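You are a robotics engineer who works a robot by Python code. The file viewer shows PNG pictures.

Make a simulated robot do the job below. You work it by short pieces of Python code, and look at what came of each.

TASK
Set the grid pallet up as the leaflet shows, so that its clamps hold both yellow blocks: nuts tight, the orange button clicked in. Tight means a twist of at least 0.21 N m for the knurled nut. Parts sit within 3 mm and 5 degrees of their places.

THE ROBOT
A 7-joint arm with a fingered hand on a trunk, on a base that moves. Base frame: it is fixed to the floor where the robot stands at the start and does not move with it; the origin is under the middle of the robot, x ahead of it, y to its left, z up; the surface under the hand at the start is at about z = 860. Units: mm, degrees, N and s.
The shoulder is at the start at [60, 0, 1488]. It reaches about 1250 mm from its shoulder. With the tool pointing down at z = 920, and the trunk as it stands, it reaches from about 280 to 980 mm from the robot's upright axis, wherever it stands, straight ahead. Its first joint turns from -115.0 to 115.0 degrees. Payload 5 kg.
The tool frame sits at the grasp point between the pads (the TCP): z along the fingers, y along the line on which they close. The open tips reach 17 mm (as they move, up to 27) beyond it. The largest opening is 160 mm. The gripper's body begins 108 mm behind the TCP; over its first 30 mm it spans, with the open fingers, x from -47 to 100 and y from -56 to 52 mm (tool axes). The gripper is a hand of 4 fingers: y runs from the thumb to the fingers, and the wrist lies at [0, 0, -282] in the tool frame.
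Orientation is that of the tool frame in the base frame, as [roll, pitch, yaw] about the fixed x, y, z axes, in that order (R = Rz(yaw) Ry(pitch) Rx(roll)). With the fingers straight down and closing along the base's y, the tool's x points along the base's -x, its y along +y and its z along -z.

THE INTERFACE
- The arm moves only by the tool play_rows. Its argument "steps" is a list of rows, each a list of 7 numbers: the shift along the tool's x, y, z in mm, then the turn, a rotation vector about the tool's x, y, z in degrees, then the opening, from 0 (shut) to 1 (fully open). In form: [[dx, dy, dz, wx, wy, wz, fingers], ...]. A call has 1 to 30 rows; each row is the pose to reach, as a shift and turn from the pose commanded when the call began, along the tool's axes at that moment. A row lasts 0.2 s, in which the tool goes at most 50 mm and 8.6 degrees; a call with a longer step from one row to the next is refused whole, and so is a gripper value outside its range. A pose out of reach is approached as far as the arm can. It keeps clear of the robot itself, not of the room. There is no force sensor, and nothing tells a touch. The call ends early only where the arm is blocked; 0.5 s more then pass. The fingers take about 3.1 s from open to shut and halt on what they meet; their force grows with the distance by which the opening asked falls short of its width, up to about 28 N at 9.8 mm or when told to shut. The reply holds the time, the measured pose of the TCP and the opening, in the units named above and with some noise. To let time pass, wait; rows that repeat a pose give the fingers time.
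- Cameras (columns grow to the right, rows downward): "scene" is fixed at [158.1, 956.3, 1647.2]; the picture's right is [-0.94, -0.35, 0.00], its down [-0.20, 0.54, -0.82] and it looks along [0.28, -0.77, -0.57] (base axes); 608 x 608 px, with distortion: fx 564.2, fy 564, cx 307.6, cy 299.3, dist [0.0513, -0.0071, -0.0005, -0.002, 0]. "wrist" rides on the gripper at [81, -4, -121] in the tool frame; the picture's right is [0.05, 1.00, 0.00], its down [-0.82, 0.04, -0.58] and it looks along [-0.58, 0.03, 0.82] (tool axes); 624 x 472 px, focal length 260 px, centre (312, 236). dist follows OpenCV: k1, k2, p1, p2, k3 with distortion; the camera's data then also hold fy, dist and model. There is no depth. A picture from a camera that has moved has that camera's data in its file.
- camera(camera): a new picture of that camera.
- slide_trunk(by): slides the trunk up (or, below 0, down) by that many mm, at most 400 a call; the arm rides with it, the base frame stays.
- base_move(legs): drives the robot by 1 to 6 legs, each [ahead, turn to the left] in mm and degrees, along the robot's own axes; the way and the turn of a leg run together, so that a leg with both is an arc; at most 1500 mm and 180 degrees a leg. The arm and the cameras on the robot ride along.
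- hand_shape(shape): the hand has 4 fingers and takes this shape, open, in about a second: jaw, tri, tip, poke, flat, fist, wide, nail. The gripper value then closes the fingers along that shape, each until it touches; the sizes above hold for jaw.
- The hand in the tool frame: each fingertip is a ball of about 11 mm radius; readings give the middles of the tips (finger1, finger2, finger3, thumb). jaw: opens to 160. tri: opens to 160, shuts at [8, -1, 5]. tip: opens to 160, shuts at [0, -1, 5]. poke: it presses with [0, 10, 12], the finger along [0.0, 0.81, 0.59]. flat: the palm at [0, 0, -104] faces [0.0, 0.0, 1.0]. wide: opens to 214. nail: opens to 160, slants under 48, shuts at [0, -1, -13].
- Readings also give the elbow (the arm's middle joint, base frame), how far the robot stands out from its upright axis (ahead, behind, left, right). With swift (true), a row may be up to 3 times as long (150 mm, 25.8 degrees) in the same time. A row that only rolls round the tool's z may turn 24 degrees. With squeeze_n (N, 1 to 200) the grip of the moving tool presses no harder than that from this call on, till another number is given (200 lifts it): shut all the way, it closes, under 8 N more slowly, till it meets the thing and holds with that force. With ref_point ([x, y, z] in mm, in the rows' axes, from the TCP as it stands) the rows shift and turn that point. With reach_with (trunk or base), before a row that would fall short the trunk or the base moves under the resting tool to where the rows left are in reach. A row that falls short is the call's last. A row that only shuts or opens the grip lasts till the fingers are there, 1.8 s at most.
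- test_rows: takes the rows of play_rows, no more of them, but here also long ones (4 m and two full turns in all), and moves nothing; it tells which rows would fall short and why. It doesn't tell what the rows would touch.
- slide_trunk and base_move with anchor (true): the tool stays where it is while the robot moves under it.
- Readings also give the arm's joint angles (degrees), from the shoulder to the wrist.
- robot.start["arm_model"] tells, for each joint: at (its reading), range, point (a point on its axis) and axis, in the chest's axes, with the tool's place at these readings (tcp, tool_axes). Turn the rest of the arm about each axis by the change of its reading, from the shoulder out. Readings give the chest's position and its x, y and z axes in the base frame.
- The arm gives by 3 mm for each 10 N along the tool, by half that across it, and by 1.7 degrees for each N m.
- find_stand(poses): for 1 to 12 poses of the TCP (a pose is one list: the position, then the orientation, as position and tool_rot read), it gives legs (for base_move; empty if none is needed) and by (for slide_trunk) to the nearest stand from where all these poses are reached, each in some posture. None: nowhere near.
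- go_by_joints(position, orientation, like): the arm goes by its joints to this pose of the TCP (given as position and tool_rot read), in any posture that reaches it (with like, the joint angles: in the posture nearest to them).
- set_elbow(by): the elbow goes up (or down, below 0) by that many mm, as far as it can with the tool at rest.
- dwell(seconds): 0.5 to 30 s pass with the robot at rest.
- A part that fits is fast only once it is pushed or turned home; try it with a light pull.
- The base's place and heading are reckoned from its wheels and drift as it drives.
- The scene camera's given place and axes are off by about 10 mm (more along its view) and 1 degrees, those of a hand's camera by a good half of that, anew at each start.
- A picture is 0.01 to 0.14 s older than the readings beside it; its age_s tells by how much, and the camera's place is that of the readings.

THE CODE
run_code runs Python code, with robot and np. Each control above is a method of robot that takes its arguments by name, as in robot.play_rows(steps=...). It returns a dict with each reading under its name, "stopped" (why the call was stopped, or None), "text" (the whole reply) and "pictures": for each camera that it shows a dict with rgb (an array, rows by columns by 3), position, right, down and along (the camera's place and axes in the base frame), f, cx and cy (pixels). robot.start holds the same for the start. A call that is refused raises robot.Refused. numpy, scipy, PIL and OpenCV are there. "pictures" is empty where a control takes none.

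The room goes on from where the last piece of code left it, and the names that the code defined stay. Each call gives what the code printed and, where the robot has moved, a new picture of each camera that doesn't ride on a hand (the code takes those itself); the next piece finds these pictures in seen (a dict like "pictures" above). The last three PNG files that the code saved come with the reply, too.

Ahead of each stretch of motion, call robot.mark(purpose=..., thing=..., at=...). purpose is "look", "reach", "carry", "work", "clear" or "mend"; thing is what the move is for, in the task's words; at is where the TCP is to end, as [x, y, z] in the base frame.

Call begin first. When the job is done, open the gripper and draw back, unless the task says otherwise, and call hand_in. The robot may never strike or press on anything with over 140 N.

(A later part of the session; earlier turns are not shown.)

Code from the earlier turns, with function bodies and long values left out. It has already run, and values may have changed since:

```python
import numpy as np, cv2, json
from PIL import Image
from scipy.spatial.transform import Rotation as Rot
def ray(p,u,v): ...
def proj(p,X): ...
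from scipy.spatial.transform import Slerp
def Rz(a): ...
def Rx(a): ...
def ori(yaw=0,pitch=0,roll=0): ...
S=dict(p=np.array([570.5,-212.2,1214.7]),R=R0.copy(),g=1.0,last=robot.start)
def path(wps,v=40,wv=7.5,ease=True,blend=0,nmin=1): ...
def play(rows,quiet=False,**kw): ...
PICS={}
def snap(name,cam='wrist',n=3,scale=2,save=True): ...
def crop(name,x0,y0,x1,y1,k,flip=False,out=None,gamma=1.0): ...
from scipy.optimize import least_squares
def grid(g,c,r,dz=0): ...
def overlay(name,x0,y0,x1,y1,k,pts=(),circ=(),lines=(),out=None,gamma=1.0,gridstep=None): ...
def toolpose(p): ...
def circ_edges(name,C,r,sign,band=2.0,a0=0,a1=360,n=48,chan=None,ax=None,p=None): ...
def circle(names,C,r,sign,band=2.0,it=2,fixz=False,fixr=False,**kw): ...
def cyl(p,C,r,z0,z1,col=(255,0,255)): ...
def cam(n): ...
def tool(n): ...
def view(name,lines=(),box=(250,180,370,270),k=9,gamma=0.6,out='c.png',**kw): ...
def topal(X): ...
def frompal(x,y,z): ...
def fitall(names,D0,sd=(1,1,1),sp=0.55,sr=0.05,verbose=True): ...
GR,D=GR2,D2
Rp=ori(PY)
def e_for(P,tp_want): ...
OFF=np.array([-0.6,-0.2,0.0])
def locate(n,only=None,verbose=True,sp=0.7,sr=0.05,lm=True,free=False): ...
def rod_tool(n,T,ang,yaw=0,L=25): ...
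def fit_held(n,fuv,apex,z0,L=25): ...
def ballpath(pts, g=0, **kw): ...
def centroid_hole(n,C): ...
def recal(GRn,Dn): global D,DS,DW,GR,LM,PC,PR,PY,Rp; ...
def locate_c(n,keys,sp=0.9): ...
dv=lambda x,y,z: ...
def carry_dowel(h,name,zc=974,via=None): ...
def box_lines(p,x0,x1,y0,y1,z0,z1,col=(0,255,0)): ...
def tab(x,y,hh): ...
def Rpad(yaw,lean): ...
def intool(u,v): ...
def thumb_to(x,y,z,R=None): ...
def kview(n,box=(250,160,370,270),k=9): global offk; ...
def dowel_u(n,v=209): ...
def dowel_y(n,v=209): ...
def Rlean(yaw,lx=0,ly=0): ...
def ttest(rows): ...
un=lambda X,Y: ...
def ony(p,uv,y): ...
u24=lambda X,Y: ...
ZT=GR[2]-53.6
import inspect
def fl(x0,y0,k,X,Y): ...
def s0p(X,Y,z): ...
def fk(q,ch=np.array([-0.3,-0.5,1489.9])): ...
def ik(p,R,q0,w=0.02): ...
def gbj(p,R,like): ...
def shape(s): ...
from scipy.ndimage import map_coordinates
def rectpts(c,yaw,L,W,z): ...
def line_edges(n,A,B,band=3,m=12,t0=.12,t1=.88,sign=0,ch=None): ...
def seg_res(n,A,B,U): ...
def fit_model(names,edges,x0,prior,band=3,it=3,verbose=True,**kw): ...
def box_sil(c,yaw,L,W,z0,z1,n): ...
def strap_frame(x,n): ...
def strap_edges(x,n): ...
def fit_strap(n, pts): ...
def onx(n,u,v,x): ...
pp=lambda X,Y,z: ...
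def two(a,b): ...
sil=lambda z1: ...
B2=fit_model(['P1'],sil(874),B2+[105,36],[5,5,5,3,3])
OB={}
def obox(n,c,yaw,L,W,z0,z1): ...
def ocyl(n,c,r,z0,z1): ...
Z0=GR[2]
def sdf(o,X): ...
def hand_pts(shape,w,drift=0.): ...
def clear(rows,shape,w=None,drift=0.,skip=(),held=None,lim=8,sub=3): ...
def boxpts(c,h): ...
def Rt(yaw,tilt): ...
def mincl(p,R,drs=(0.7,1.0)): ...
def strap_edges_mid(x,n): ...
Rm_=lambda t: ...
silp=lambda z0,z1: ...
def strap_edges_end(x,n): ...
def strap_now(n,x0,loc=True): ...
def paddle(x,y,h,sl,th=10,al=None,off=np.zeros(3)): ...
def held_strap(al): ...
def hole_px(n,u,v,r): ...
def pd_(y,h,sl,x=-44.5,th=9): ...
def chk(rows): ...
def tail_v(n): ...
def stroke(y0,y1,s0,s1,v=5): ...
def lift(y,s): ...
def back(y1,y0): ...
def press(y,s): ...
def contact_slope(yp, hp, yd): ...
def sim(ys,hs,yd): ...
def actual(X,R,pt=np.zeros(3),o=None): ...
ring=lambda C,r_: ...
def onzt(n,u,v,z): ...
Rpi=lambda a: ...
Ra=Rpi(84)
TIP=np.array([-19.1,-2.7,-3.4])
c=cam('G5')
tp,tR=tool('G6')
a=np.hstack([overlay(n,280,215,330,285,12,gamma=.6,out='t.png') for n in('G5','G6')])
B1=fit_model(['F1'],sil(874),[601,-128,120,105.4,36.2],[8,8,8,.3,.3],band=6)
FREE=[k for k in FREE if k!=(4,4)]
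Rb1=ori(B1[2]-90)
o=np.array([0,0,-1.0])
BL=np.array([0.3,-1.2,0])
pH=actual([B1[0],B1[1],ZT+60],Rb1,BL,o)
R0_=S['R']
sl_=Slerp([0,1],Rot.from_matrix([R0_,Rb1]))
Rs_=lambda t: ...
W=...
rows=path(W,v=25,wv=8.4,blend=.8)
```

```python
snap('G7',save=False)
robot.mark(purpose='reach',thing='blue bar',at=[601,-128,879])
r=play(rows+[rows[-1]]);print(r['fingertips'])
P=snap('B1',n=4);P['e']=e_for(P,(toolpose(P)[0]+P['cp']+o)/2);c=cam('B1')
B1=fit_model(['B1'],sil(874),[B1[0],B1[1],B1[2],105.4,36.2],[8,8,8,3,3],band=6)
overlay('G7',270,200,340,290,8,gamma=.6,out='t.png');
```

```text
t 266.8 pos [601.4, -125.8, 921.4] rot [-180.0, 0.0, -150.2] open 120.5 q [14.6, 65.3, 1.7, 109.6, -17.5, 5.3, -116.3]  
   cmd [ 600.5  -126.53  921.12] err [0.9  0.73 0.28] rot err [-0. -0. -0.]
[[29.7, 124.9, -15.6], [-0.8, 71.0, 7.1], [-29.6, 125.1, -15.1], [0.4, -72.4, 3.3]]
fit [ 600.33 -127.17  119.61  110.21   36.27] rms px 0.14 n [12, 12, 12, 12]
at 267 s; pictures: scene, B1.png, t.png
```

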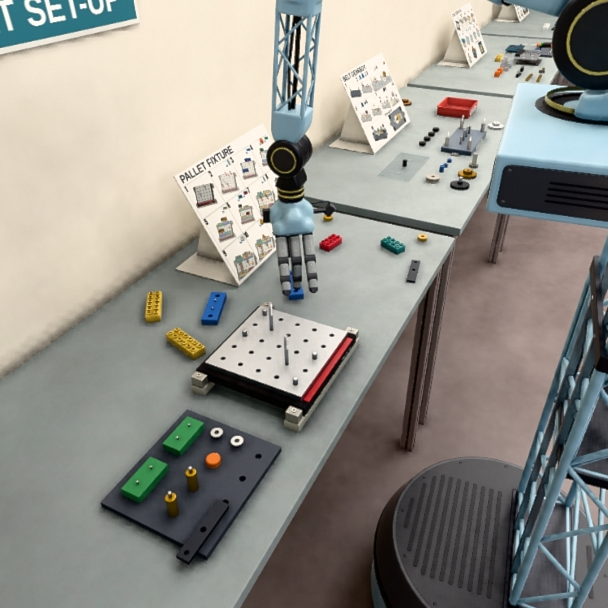

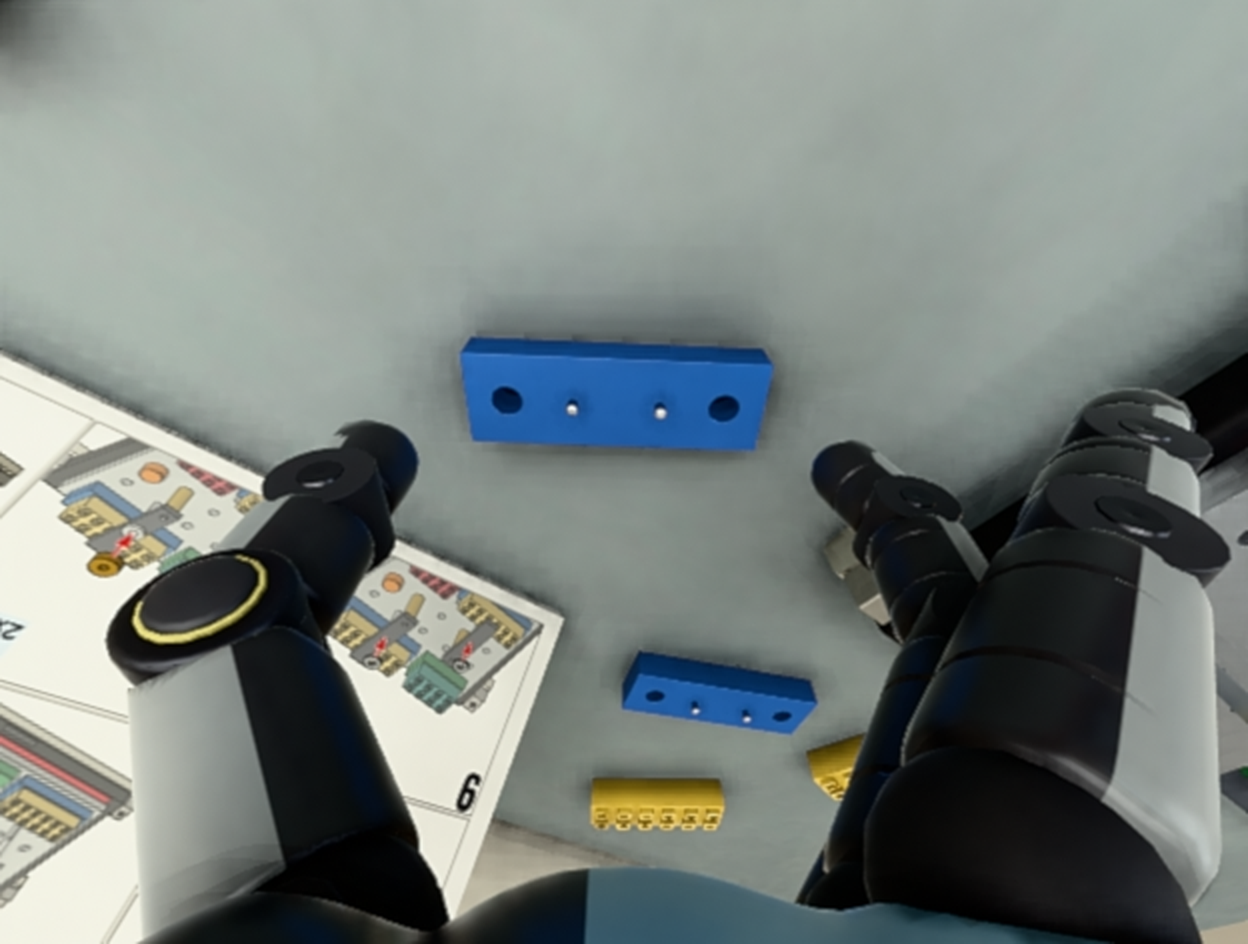

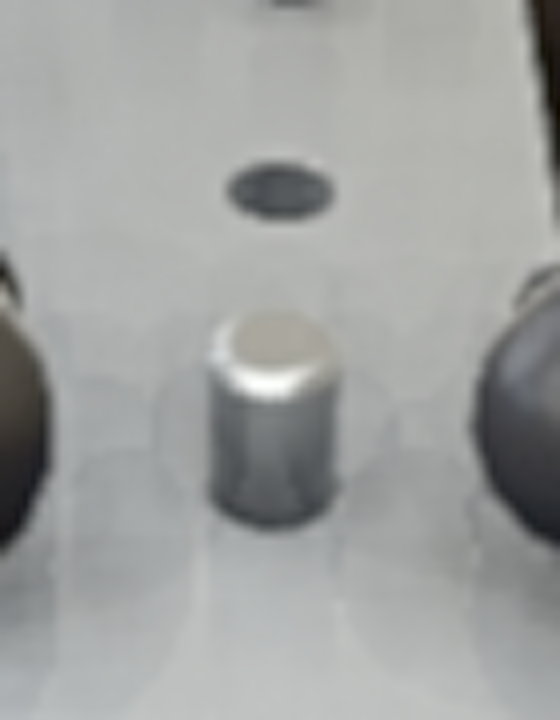

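```python
for ns in(['F1'],['F5'],['B1'],['P1']):
    print(ns);fit_model(ns,sil(874),[B2[0],B2[1],B2[2],108,36.2],[8,8,8,5,3],band=4)
def bar_feats(n,B,z=874):
    d=np.array([np.cos(np.radians(B[2])),np.sin(np.radians(B[2])),0]);C=np.array([B[0],B[1],z]);out=[]
    for s in(-40,40):
        cc,rr,rms=circle([n],C+d*s,5.5,-1,2.5,fixz=True,n=32);out.append(cc);print('  hole',(cc-C)@d,np.cross(d,cc-C)[2],rr,rms)
    return out
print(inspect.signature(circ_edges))
view('B1',[proj(c,e) for e in box_sil(B1[:2],*B1[2:],ZT,874,'B1')],box=(220,160,400,235),k=10,gamma=.6)
crop('L2',0,0,624,472,3,flip=True,out='t.png')
```

```text
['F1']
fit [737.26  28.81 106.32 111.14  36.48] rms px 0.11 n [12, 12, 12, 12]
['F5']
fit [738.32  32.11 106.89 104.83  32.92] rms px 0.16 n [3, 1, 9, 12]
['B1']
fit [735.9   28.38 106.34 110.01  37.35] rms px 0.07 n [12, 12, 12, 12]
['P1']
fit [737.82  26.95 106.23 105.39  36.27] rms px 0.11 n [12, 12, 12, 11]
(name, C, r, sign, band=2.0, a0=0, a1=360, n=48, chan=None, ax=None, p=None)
at 267 s; pictures: c.png, t.png
```

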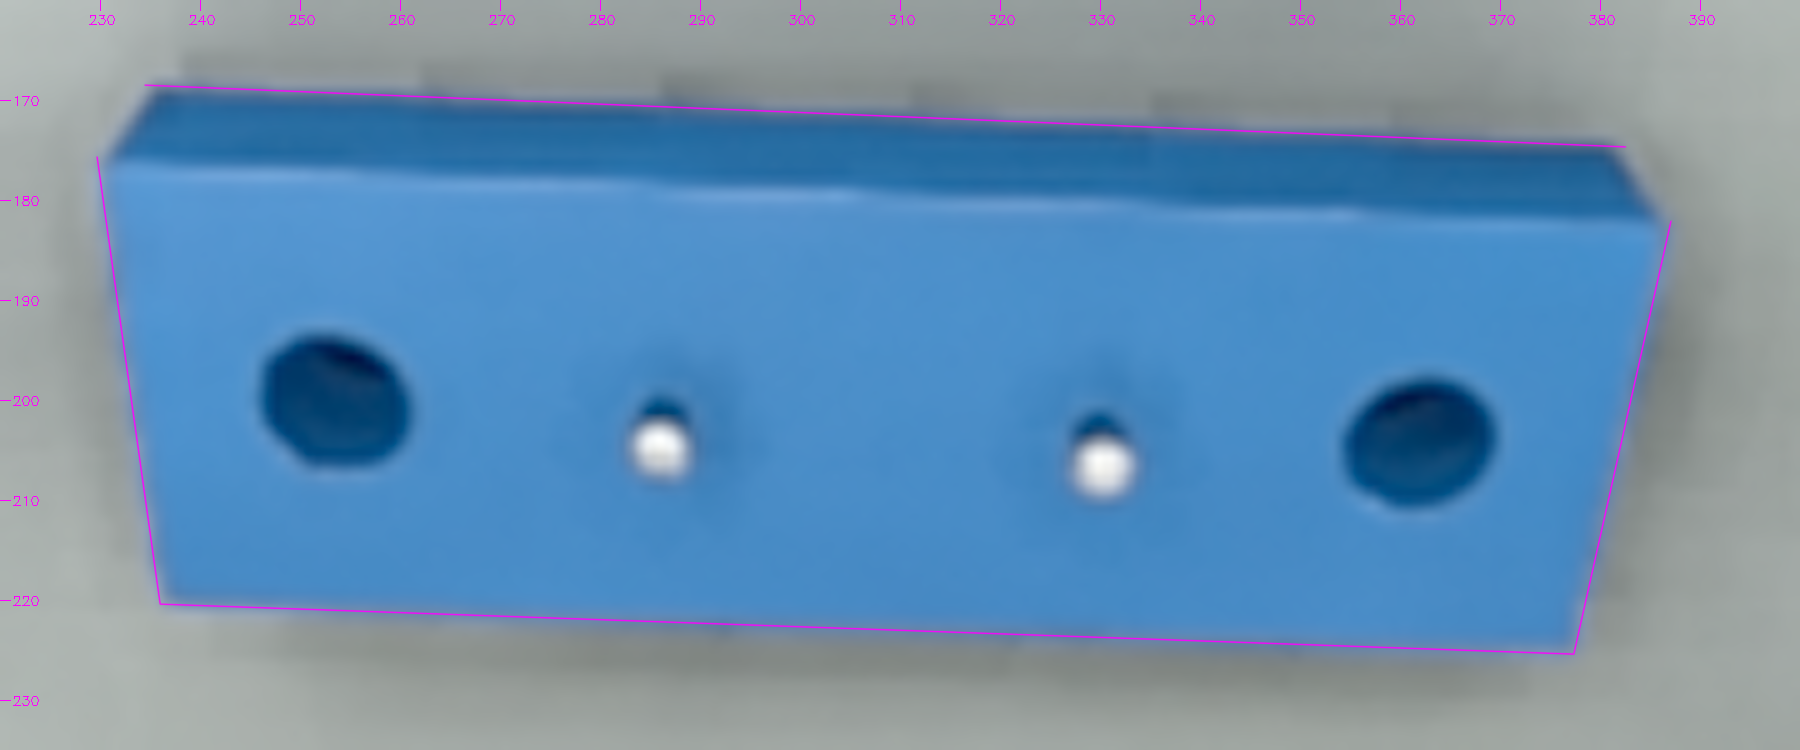

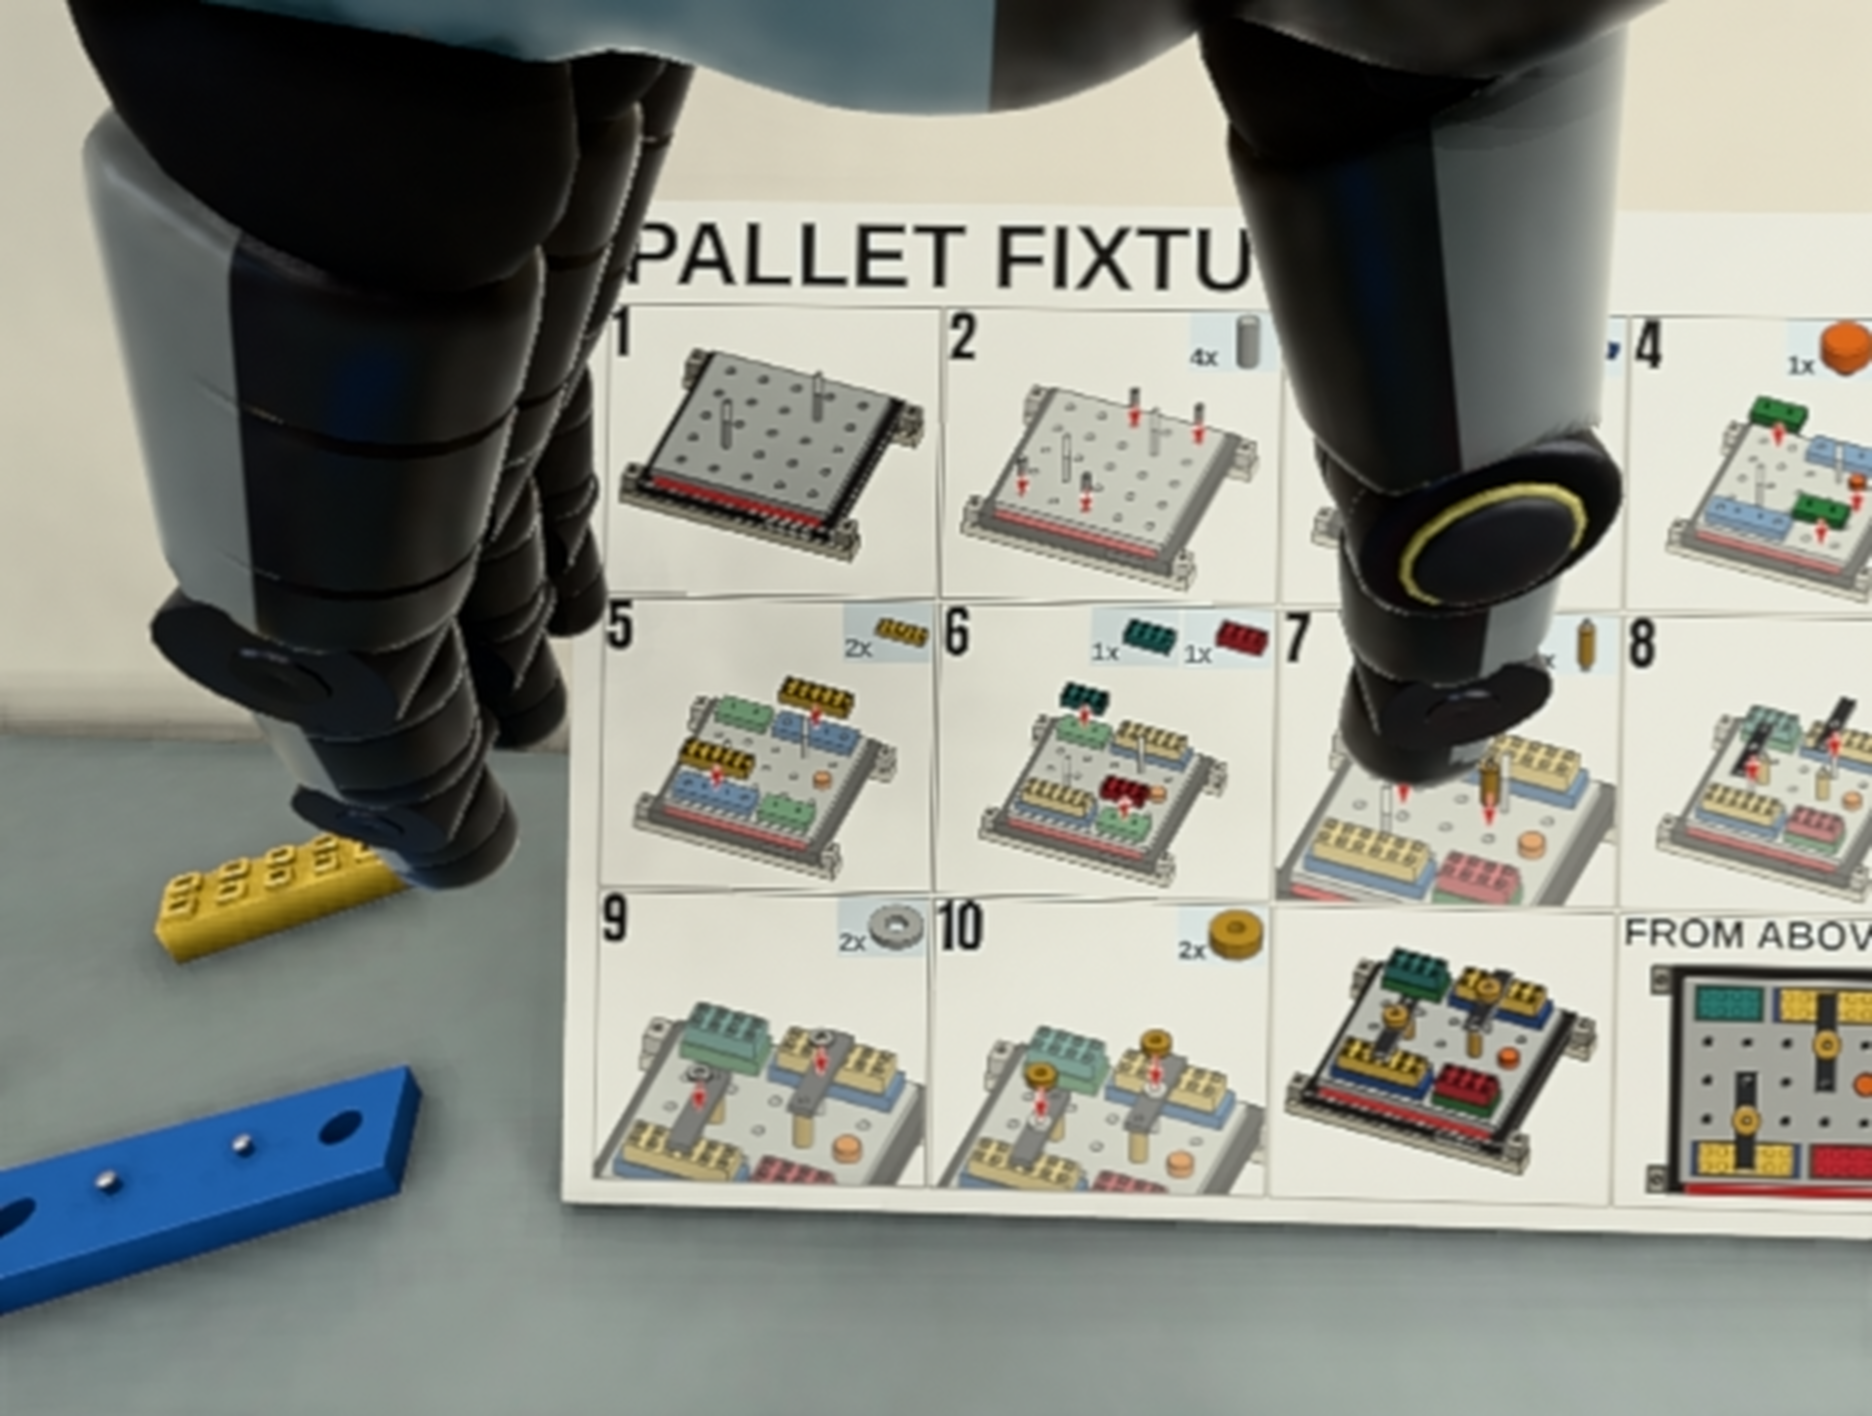

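```python
def bar_edges(x,n):
    T=rectpts(x[:2],x[2],x[3],x[4],ZT+x[5]);B=rectpts(x[:2],x[2],x[3],x[4],ZT);o_=cam(n)['position'];E=[(T[i],T[(i+1)%4]) for i in range(4)]
    for i in range(4):
        a,b=T[i],T[(i+1)%4];nr=(a+b)/2-np.mean(T,0)
        if (o_-(a+b)/2)@nr/np.linalg.norm(nr)>15: E.append((B[i],B[(i+1)%4]))
    return E
xb=fit_model(['B1'],bar_edges,list(B1)+[14],[3,3,3,3,3,3],band=2)
hs_=bar_feats('B1',xb,ZT+xb[5]);print(np.linalg.norm(hs_[0]-hs_[1]))
Rb1=ori(xb[2]-90)@Rx(0.8);o=tool('B1')[0]-PICS['B1']['cp'];print(o)
o=np.array([o[0],o[1],-0.6])
pG=actual([xb[0],xb[1],ZT+18.6],Rb1,BL,o);g_=123/160
r=play([(pG+[0,0,z],Rb1,g_) for z in(34,22,11,4,1,0,0)]);print(r['fingertips'])
P=snap('B2',n=3,save=False)
Image.fromarray(P['rgb'][150:320,140:480]).resize((1700,850),Image.LANCZOS).save('c.png')
```

```text
fit [ 600.18 -127.26  119.62  109.86   35.92   14.46] rms px 0.14 n [12, 12, 12, 12, 12]
  hole -39.94932046016719 -0.06947143185237081 7.162514020512702 0.21015816280868066
  hole 40.28549653153985 -0.09353488999079929 7.024164262097171 0.3830991911531456
80.23482060017795
[ 0.27  0.45 -0.79]
t 268.4 pos [600.1, -125.3, 878.5] rot [-179.3, -0.2, -150.2] open 122.4 q [13.1, 70.1, 0.3, 106.9, -17.8, 2.8, -115.0]  
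   cmd [ 599.58 -126.53  879.3 ] err [ 0.52  1.23 -0.8 ] rot err [-0.01  0.22  0.18]
[[29.7, 124.9, -15.6], [-0.1, 71.2, 7.5], [-29.6, 125.1, -15.1], [0.1, -73.0, 3.8]]
at 268 s; pictures: scene, c.png
```

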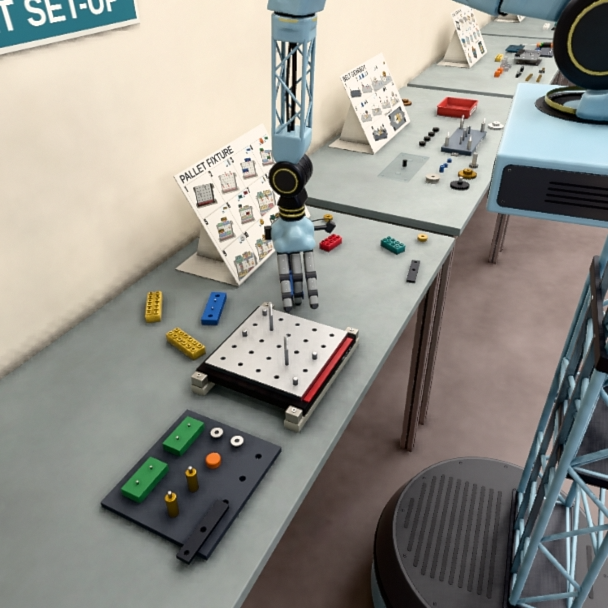

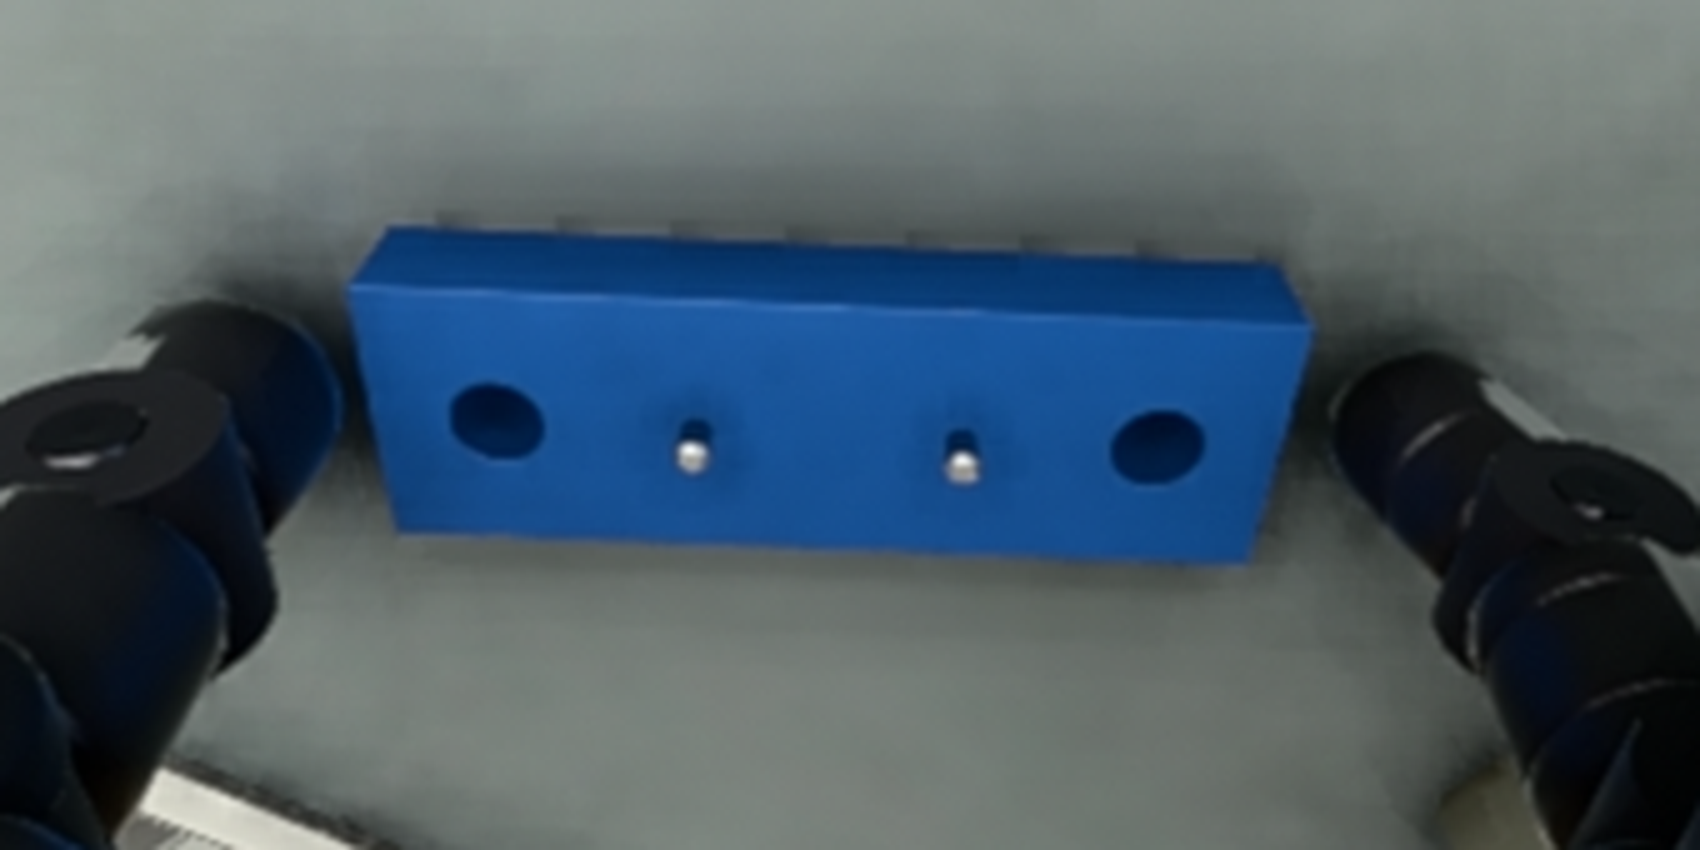

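```python
Rb1=ori(xb[2]-90)@Rx(-1.3)
pG=actual([xb[0],xb[1],ZT+18.8],Rb1,[0.3,-0.6,0],o+[0.3,0.3,0]);gb=95/160
r=play([(pG,Rb1,g_)]+[(pG,Rb1,gb)]*6,squeeze_n=18);print(r['fingertips'])
snap('B3',save=False)
r=play([(pG+[0,0,z],Rb1,gb) for z in(2,6,12,20,26,26)]);print(r['fingertips'])
snap('B4',save=False)
BARL,BARW,BARH=110.0,36.0,14.3
def pose_t(x,n):
    tp,tR=tool(n);return tp+tR@x[:3],tR@Rot.from_rotvec(x[3:6],degrees=True).as_matrix()
def held_box_edges(L,W,H,ends=(.05,.3,.7,.95)):
    "box with its length along tool y; origin at the middle of its top face, z down"
    def E(x,n):
        o_,R=pose_t(x,n);P_=lambda a,b,z=0:o_+R@[a*W/2,b*L/2,z]
        return [(P_(1,-1),P_(1,1),.05,.95),(P_(1,-1,H),P_(1,1,H),.05,.95),(P_(-1,-1),P_(-1,1),.05,.95),(P_(1,-1),P_(-1,-1),ends[0],ends[1]),(P_(1,1),P_(-1,1),ends[0],ends[1]),(P_(1,-1),P_(-1,-1),ends[2],ends[3]),(P_(1,1),P_(-1,1),ends[2],ends[3])]
    return E
EB=held_box_edges(BARL,BARW,BARH,(.03,.2,.8,.97))
xh=np.array([0,-1,4.5,1.3,0,0])
for n in('B3','B4'):
    PICS[n]['e']=np.zeros(6);xh=fit_model([n],EB,xh,[3,3,3,3,5,3],band=4)
view('B4',[proj(cam('B4'),e[:2]) for e in EB(xh,'B4')],box=(170,170,450,290),k=6,gamma=.6)
```

```text
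t 270.9 pos [600.1, -126.2, 878.7] rot [178.9, 0.3, -150.3] open 109.7 q [16.0, 70.2, 2.6, 106.1, -18.7, 4.5, -116.2]  
   cmd [ 599.57 -127.35  879.53] err [ 0.53  1.15 -0.83] rot err [-0.03 -0.36  0.08]
[[30.4, 100.4, 2.0], [0.1, 61.0, 6.8], [-30.2, 99.7, 3.1], [0.3, -65.6, 4.3]]
t 272.4 pos [600.1, -127.1, 904.3] rot [178.7, 0.4, -150.2] open 112.2 q [16.7, 67.3, 3.2, 108.0, -19.2, 5.7, -116.1]  
   cmd [ 599.57 -127.35  905.53] err [ 0.53  0.25 -1.23] rot err [ 0.2  -0.35  0.18]
[[30.3, 96.9, 3.7], [0.1, 61.0, 6.8], [-30.9, 94.6, 3.7], [0.1, -67.2, 3.3]]
fit [ 0.05 -1.99  2.61  1.08  0.75 -0.21] rms px 0.17 n [12, 12, 12, 12, 12, 12, 12]
fit [-0.15 -2.77  2.41  1.13  0.93 -0.39] rms px 0.32 n [12, 12, 12, 11, 12, 12, 12]
at 272 s; pictures: scene, c.png
```

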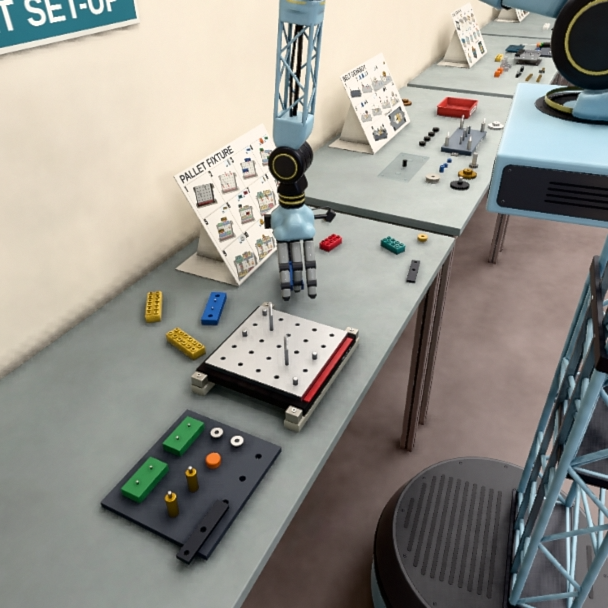

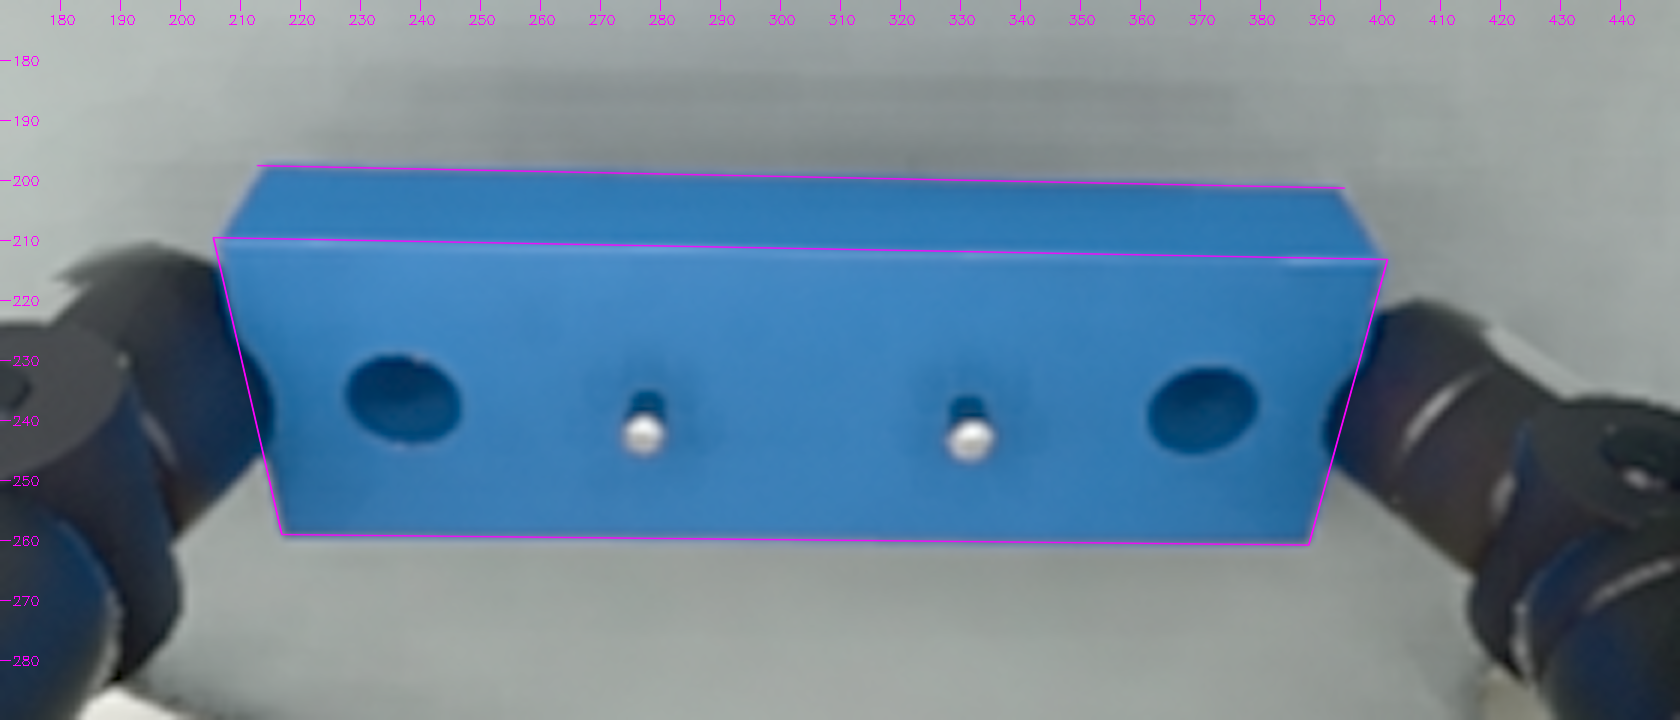

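```python
def circ_px(n,C,R,r,band=2.5,m=36,a0=0,a1=360):
    "edge points of a circle (centre C, in the plane of R's x and y), by the colour gradient"
    p=cam(n);im=PICS[n]['avg'];c0=proj(p,C)[0];out=[]
    for a in np.radians(np.linspace(a0,a1,m,endpoint=False)):
        u=proj(p,C+R@[r*np.cos(a),r*np.sin(a),0])[0];nr=(u-c0)/np.linalg.norm(u-c0);s=np.arange(-band-1,band+1.01,.1)
        prof=np.array([map_coordinates(im[...,k],[u[1]+s*nr[1]-.5,u[0]+s*nr[0]-.5],order=1) for k in range(3)])
        g=np.linalg.norm(prof[:,10:]-prof[:,:-10],axis=0);sg=s[5:-5];i=np.argmax(g)
        if g[i]<6 or i<2 or i>len(g)-3: continue
        lo,hi=max(0,i-12),min(len(g),i+13);w=np.clip(g[lo:hi]-.4*g[i],0,None);out.append(u+nr*(w@sg[lo:hi])/w.sum())
    return np.array(out)
def circ_c(n,C,R,r,band=2.5,it=2,**kw):
    "pixel of the centre and the radius of a circle near C"
    C=np.array(C,float);p=cam(n);nz=R[:,2]
    for k in range(it):
        U=circ_px(n,C,R,r,band if k==0 else min(band,1.5),**kw);X=[]
        for u,v in U:
            o_,d=ray(p,u,v);X.append((o_+d*((C-o_)@nz)/(d@nz)-C)@R[:,:2])
        X=np.array(X);q=least_squares(lambda q:np.hypot(X[:,0]-q[0],X[:,1]-q[1])-q[2],[0,0,r],loss='soft_l1',f_scale=.15)
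        C=C+R[:,:2]@q.x[:2];r=q.x[2]
    return proj(p,C)[0],r,float(np.sqrt(np.mean(q.fun**2))),C
def fit_bar(n,x0,along='y',verbose=True):
    x=np.array(x0,float);k=1 if along=='y' else 0;e=np.eye(3)[k]
    for it in range(2):
        o_,R=pose_t(x,n);H=[circ_c(n,o_+R@e*s,R,5.7) for s in(-40,40)]
        E=lambda x_:held_box_edges(x_[6],x_[7],x_[8],(.03,.2,.8,.97))(x_,n) if along=='y' else held_box_x(x_,n)
        obs=[(j,line_edges(n,*e_[:2],2,t0=e_[2],t1=e_[3])) for j,e_ in enumerate(E(x))];obs=[o for o in obs if len(o[1])]
        def f(x_):
            o_,R=pose_t(x_,n);EE=E(x_)
            return np.concatenate([seg_res(n,EE[j][0],EE[j][1],U)/.4 for j,U in obs]+[(proj(cam(n),[o_+R@e*s for s in(-40,40)])-[h[0] for h in H]).ravel()/.04,(x_[6:]-[110,36,14.3])/[2,.3,.3],(x_[3:6]-np.array(x0[3:6]))/3])
        x=least_squares(f,x,loss='soft_l1').x
    if verbose: print(n,'bar',x.round(2),'hole r',[round(h[1],2) for h in H],[round(h[2],2) for h in H])
    return x
xb3=fit_bar('B3',list(xh)+[110,36,14.3]);xb4=fit_bar('B4',xb3)
def place_pose(x,target,Rt_,o):
    "tool pose that brings the held part's frame x (tool frame) to target / Rt_"
    R=Rt_@Rot.from_rotvec(x[3:6],degrees=True).as_matrix().T;return np.array(target)-R@x[:3]-o,R
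o=np.array([0,0,-1.0]);del OB['blue1']
pT,RT=place_pose(xb4,frompal(-80,40,14.3+14+5),Rp,o)
heldB=xb4[:3]+boxpts([0,0,7],[18,55,7])[:, :]
heldB=np.array([xb4[:3]+[a,b,z] for a in(-18,0,18) for b in np.linspace(-55,55,12) for z in(0,14.3)])
W=[(np.array([560,-110,950.]),ori(20),gb),(frompal(-80,-110,58),ori(2),gb),(frompal(-100,10,54),RT,gb),(pT+dv(-6,0,9),RT,gb),(pT,RT,gb)]
rows=path(W,v=32,blend=.8);print(len(rows),ttest(rows));clear(rows,'nail',w=108,drift=1.1,held=heldB,lim=10)
clear([(pT-[0,0,20],RT,gb)],'nail',w=108,drift=1.1,lim=8)
```

```text
B3 bar [ -0.24  -1.98   2.67   1.06   1.19  -0.19 110.01  36.44  14.43] hole r [np.float64(5.6), np.float64(5.58)] [0.08, 0.07]
B4 bar [ -0.15  -2.55   2.04   1.52   1.71  -0.16 109.74  36.48  14.27] hole r [np.float64(5.57), np.float64(5.6)] [0.1, 0.06]
16 every row is in reach
clear: dowel20-held 4.8@15, dowel00-held 6.9@15
clear: plate-thnail -2.3@0, plate-f20 1.9@0, dowel20-th0 6.8@0
at 272 s; pictures: scene
```

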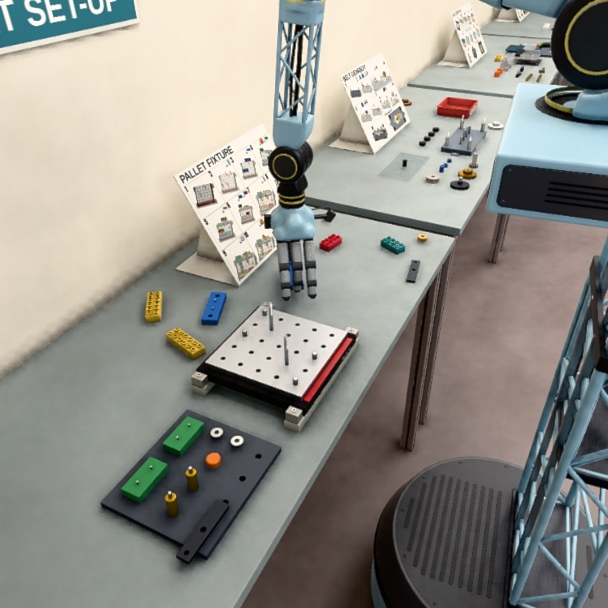

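```python
robot.mark(purpose='carry',thing='blue bar',at=list(map(float,frompal(-80,40,18))))
r=play(rows+[rows[-1]]);print(r['fingertips'])
P=snap('B5',n=5);FREE=[k for k in FREE];print(FREE)
o5=locate('B5',only=[k for k in FREE if k[1]>0])
xb5=fit_bar('B5',xb4);o_,R=pose_t(xb5,'B5')
print('hole bottoms',[topal(o_+R@[0,s,14.3]) for s in(-40,40)])
c=cam('B5');view('B5',cyl(c,grid(GR,0,0),5,Z0,Z0+14)+cyl(c,grid(GR,2,0),5,Z0,Z0+14),box=(190,170,420,280),k=8,gamma=.6)
```

```text
t 276.7 pos [442.0, 205.4, 948.3] rot [178.2, 1.8, 173.7] open 112.2 q [-21.3, 61.4, 6.6, 128.7, 22.8, -13.4, -81.8]  
   cmd [442.9  206.48 950.12] err [-0.9  -1.08 -1.82] rot err [ 0.26 -0.12  0.18]
[[30.3, 96.9, 3.7], [0.1, 61.0, 6.8], [-30.9, 94.6, 3.7], [0.1, -67.2, 3.3]]
[(0, 1), (4, 0), (1, 2), (3, 4), (0, 4), (4, 3), (3, 1), (2, 1), (0, 2), (2, 2), (1, 0), (3, 2), (1, 3), (4, 1), (0, 3), (4, 2), (3, 0), (1, 4), (2, 3)]
B5 holes 8 [] tool [442.17 206.15 948.48] off [-0.73 -0.33 -1.64] rot off [ 0.15 -0.22  0.18]
B5 bar [ -0.24  -2.94   2.02  -0.46   0.56  -1.57 110.54  35.94  14.86] hole r [np.float64(5.64), np.float64(5.47)] [0.14, 0.1]
hole bottoms [array([-79.1 ,  -0.21,  16.91]), array([-81.39,  79.71,  19.86])]
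at 277 s; pictures: scene, B5.png, c.png
```

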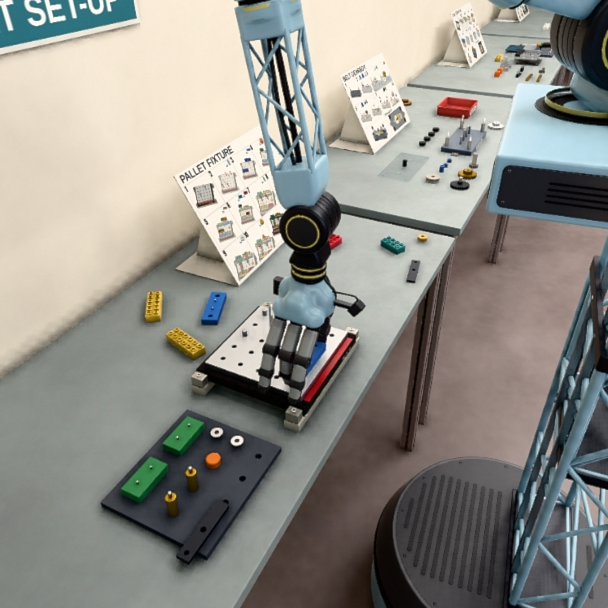

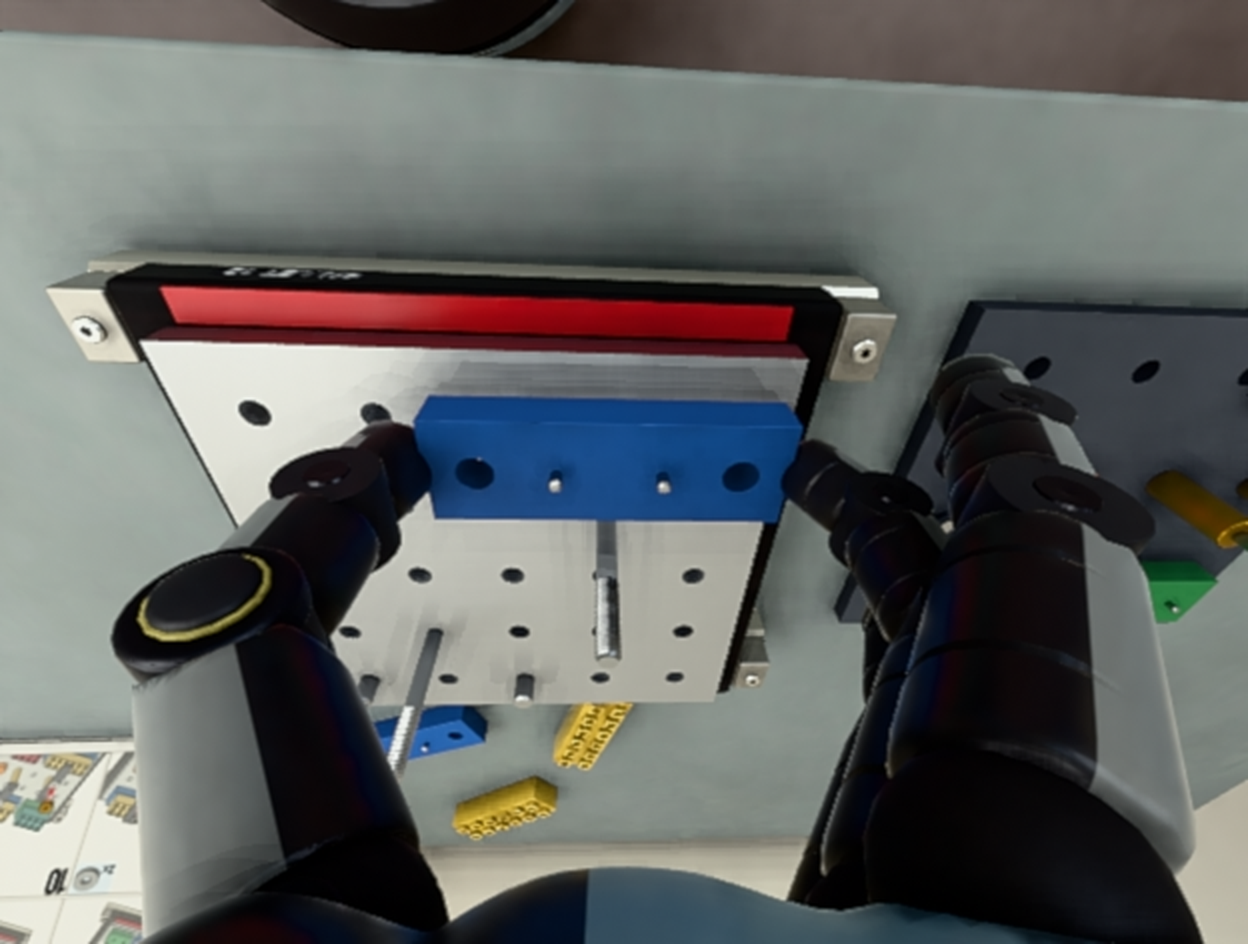

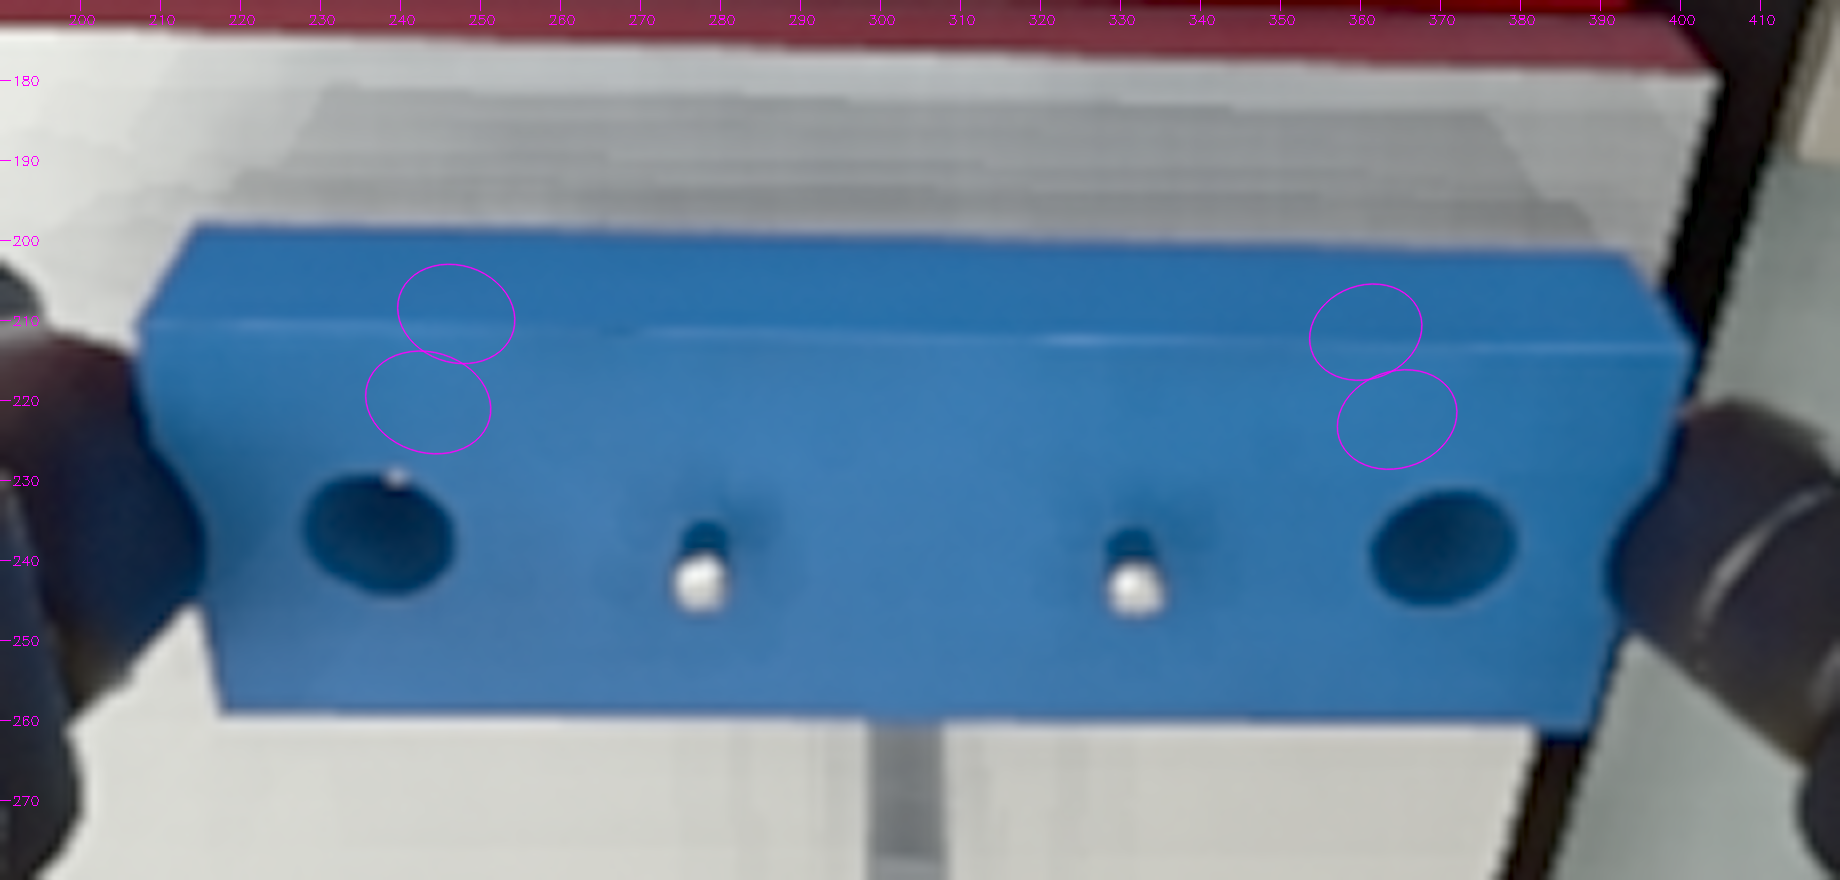

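```python
for n,k in[('R8',(2,0)),('R9',(2,0)),('R9',(0,0)),('Q1',(0,0)),('Q2',(0,0)),('E1',(0,0))]:
    C=grid(GR,*k,13.4);uv,rr,rms,C2=circ_c(n,C,np.eye(3),4.6,band=2);print(n,k,topal(C2)[:2],round(rr,2),round(rms,2))
a=np.hstack([overlay(n,int(u)-20,max(int(v)-20,0),int(u)+20,max(int(v)-20,0)+40,11,lines=cyl(cam(n),grid(GR,*k),5,Z0,Z0+13),gamma=.8,out='t.png') for n,k in[('R8',(2,0)),('R9',(0,0)),('Q1',(0,0)),('E1',(0,0))] for u,v in[proj(cam(n),grid(GR,*k,8))[0]]]);Image.fromarray(a).save('t.png')
def refit_pos(n,x):
    x=np.array(x,float);o_,R=pose_t(x,n);H=[circ_c(n,o_+R@[0,s,0],R,5.6)[0] for s in(-40,40)]
    def f(q):
        y=x.copy();y[:6]=q;o_,R=pose_t(y,n);return np.r_[(proj(cam(n),[o_+R@[0,s,0] for s in(-40,40)])-H).ravel()/.05,(q[3:]-x[3:6])/[.3,.3,.3]]
    x[:6]=least_squares(f,x[:6]).x;return x
xb=refit_pos('B5',[-.2,-2.5,2.4,1.2,1.0,-.15,110,36,14.3]);print(xb)
o_,R=pose_t(xb,'B5');print('hole bottoms',[topal(o_+R@[0,s,14.3]) for s in(-40,40)])
```

```text
R8 (2, 0) [-79.69   0.46] 4.77 0.26
R9 (2, 0) [-79.66  -0.18] 4.07 0.48
R9 (0, 0) [-79.89  80.07] 4.79 0.29
Q1 (0, 0) [-80.16  79.72] 4.35 0.24
Q2 (0, 0) [-80.07  79.67] 4.26 0.18
E1 (0, 0) [-79.9   79.73] 4.3 0.33
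[ -0.28  -2.55   2.01   1.34   1.    -0.34 110.    36.    14.3 ]
hole bottoms [array([-80.06,  -0.31,  18.14]), array([-80.57,  79.69,  18.64])]
at 277 s; pictures: t.png
```

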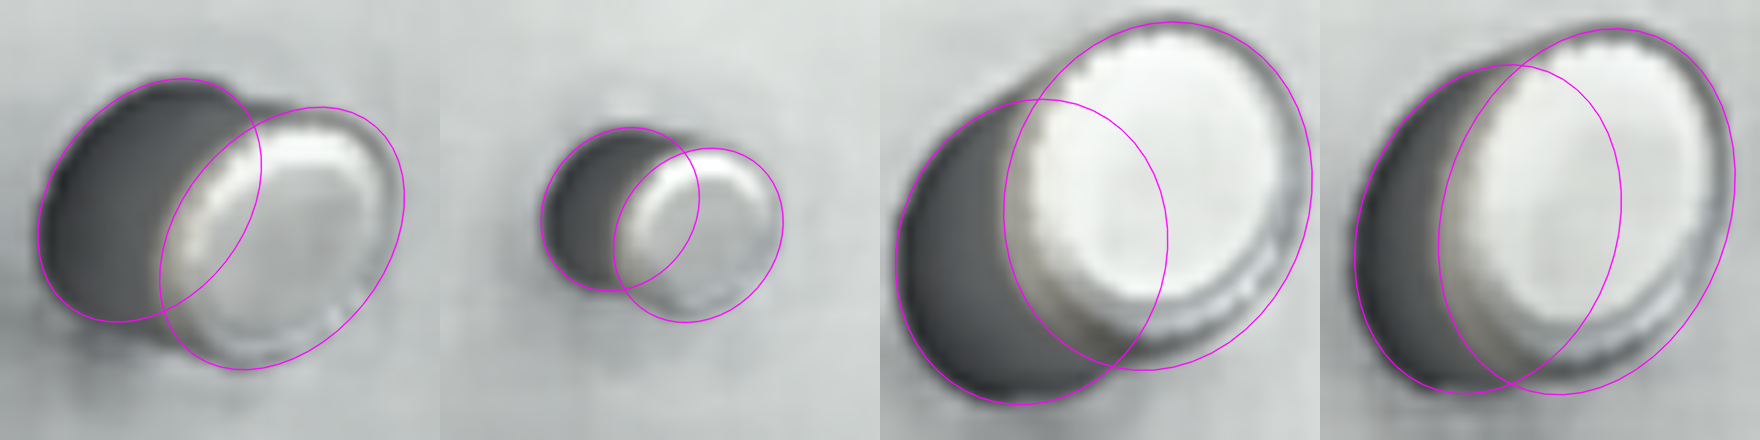

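```python
o=np.array([-0.5,-0.2,-1.2])
def bar_at(z,dx=0,dy=0,C=(-80,40),R0=None,x=None,dyaw=0):
    p,R=place_pose(xb if x is None else x,frompal(C[0]+dx,C[1]+dy,z+14.3),Rz(dyaw)@(Rp if R0 is None else R0),o);return (p,R,gb)
rows=[bar_at(z,dyaw=-.15) for z in(16.5,15,14,13,12,11,10,10)]
r=play(rows);print(r['fingertips'])
P=snap('B6',n=4,save=False);o6=locate('B6',only=[k for k in FREE if k[1]>0])
x6=refit_pos('B6',xb);print(x6);o_,R=pose_t(x6,'B6');print('hole bottoms',[topal(o_+R@[0,s,14.3]) for s in(-40,40)])
a=np.vstack([overlay(n,190,180,420,270,7,gamma=.6,out='t.png') for n in('B5','B6')]);Image.fromarray(a).save('t.png')
```

```text
t 278.4 pos [443.6, 207.5, 941.8] rot [178.7, 0.9, 173.1] open 112.1 q [-21.8, 62.3, 6.1, 127.5, 23.3, -12.0, -81.5]  
   cmd [443.31 206.7  941.28] err [0.29 0.8  0.52] rot err [-0.03  0.1  -0.1 ]
[[30.3, 96.9, 3.7], [0.1, 61.0, 6.8], [-30.9, 94.6, 3.7], [0.1, -67.2, 3.3]]
B6 holes 7 [] tool [442.53 207.13 940.77] off [-0.78  0.43 -0.51] rot off [-0.09  0.03 -0.01]
[ -0.29  -2.55   2.06   1.33   1.    -0.33 110.    36.    14.3 ]
hole bottoms [array([-80.46,   0.58,  10.71]), array([-80.22,  80.58,  10.58])]
at 278 s; pictures: scene, t.png
```

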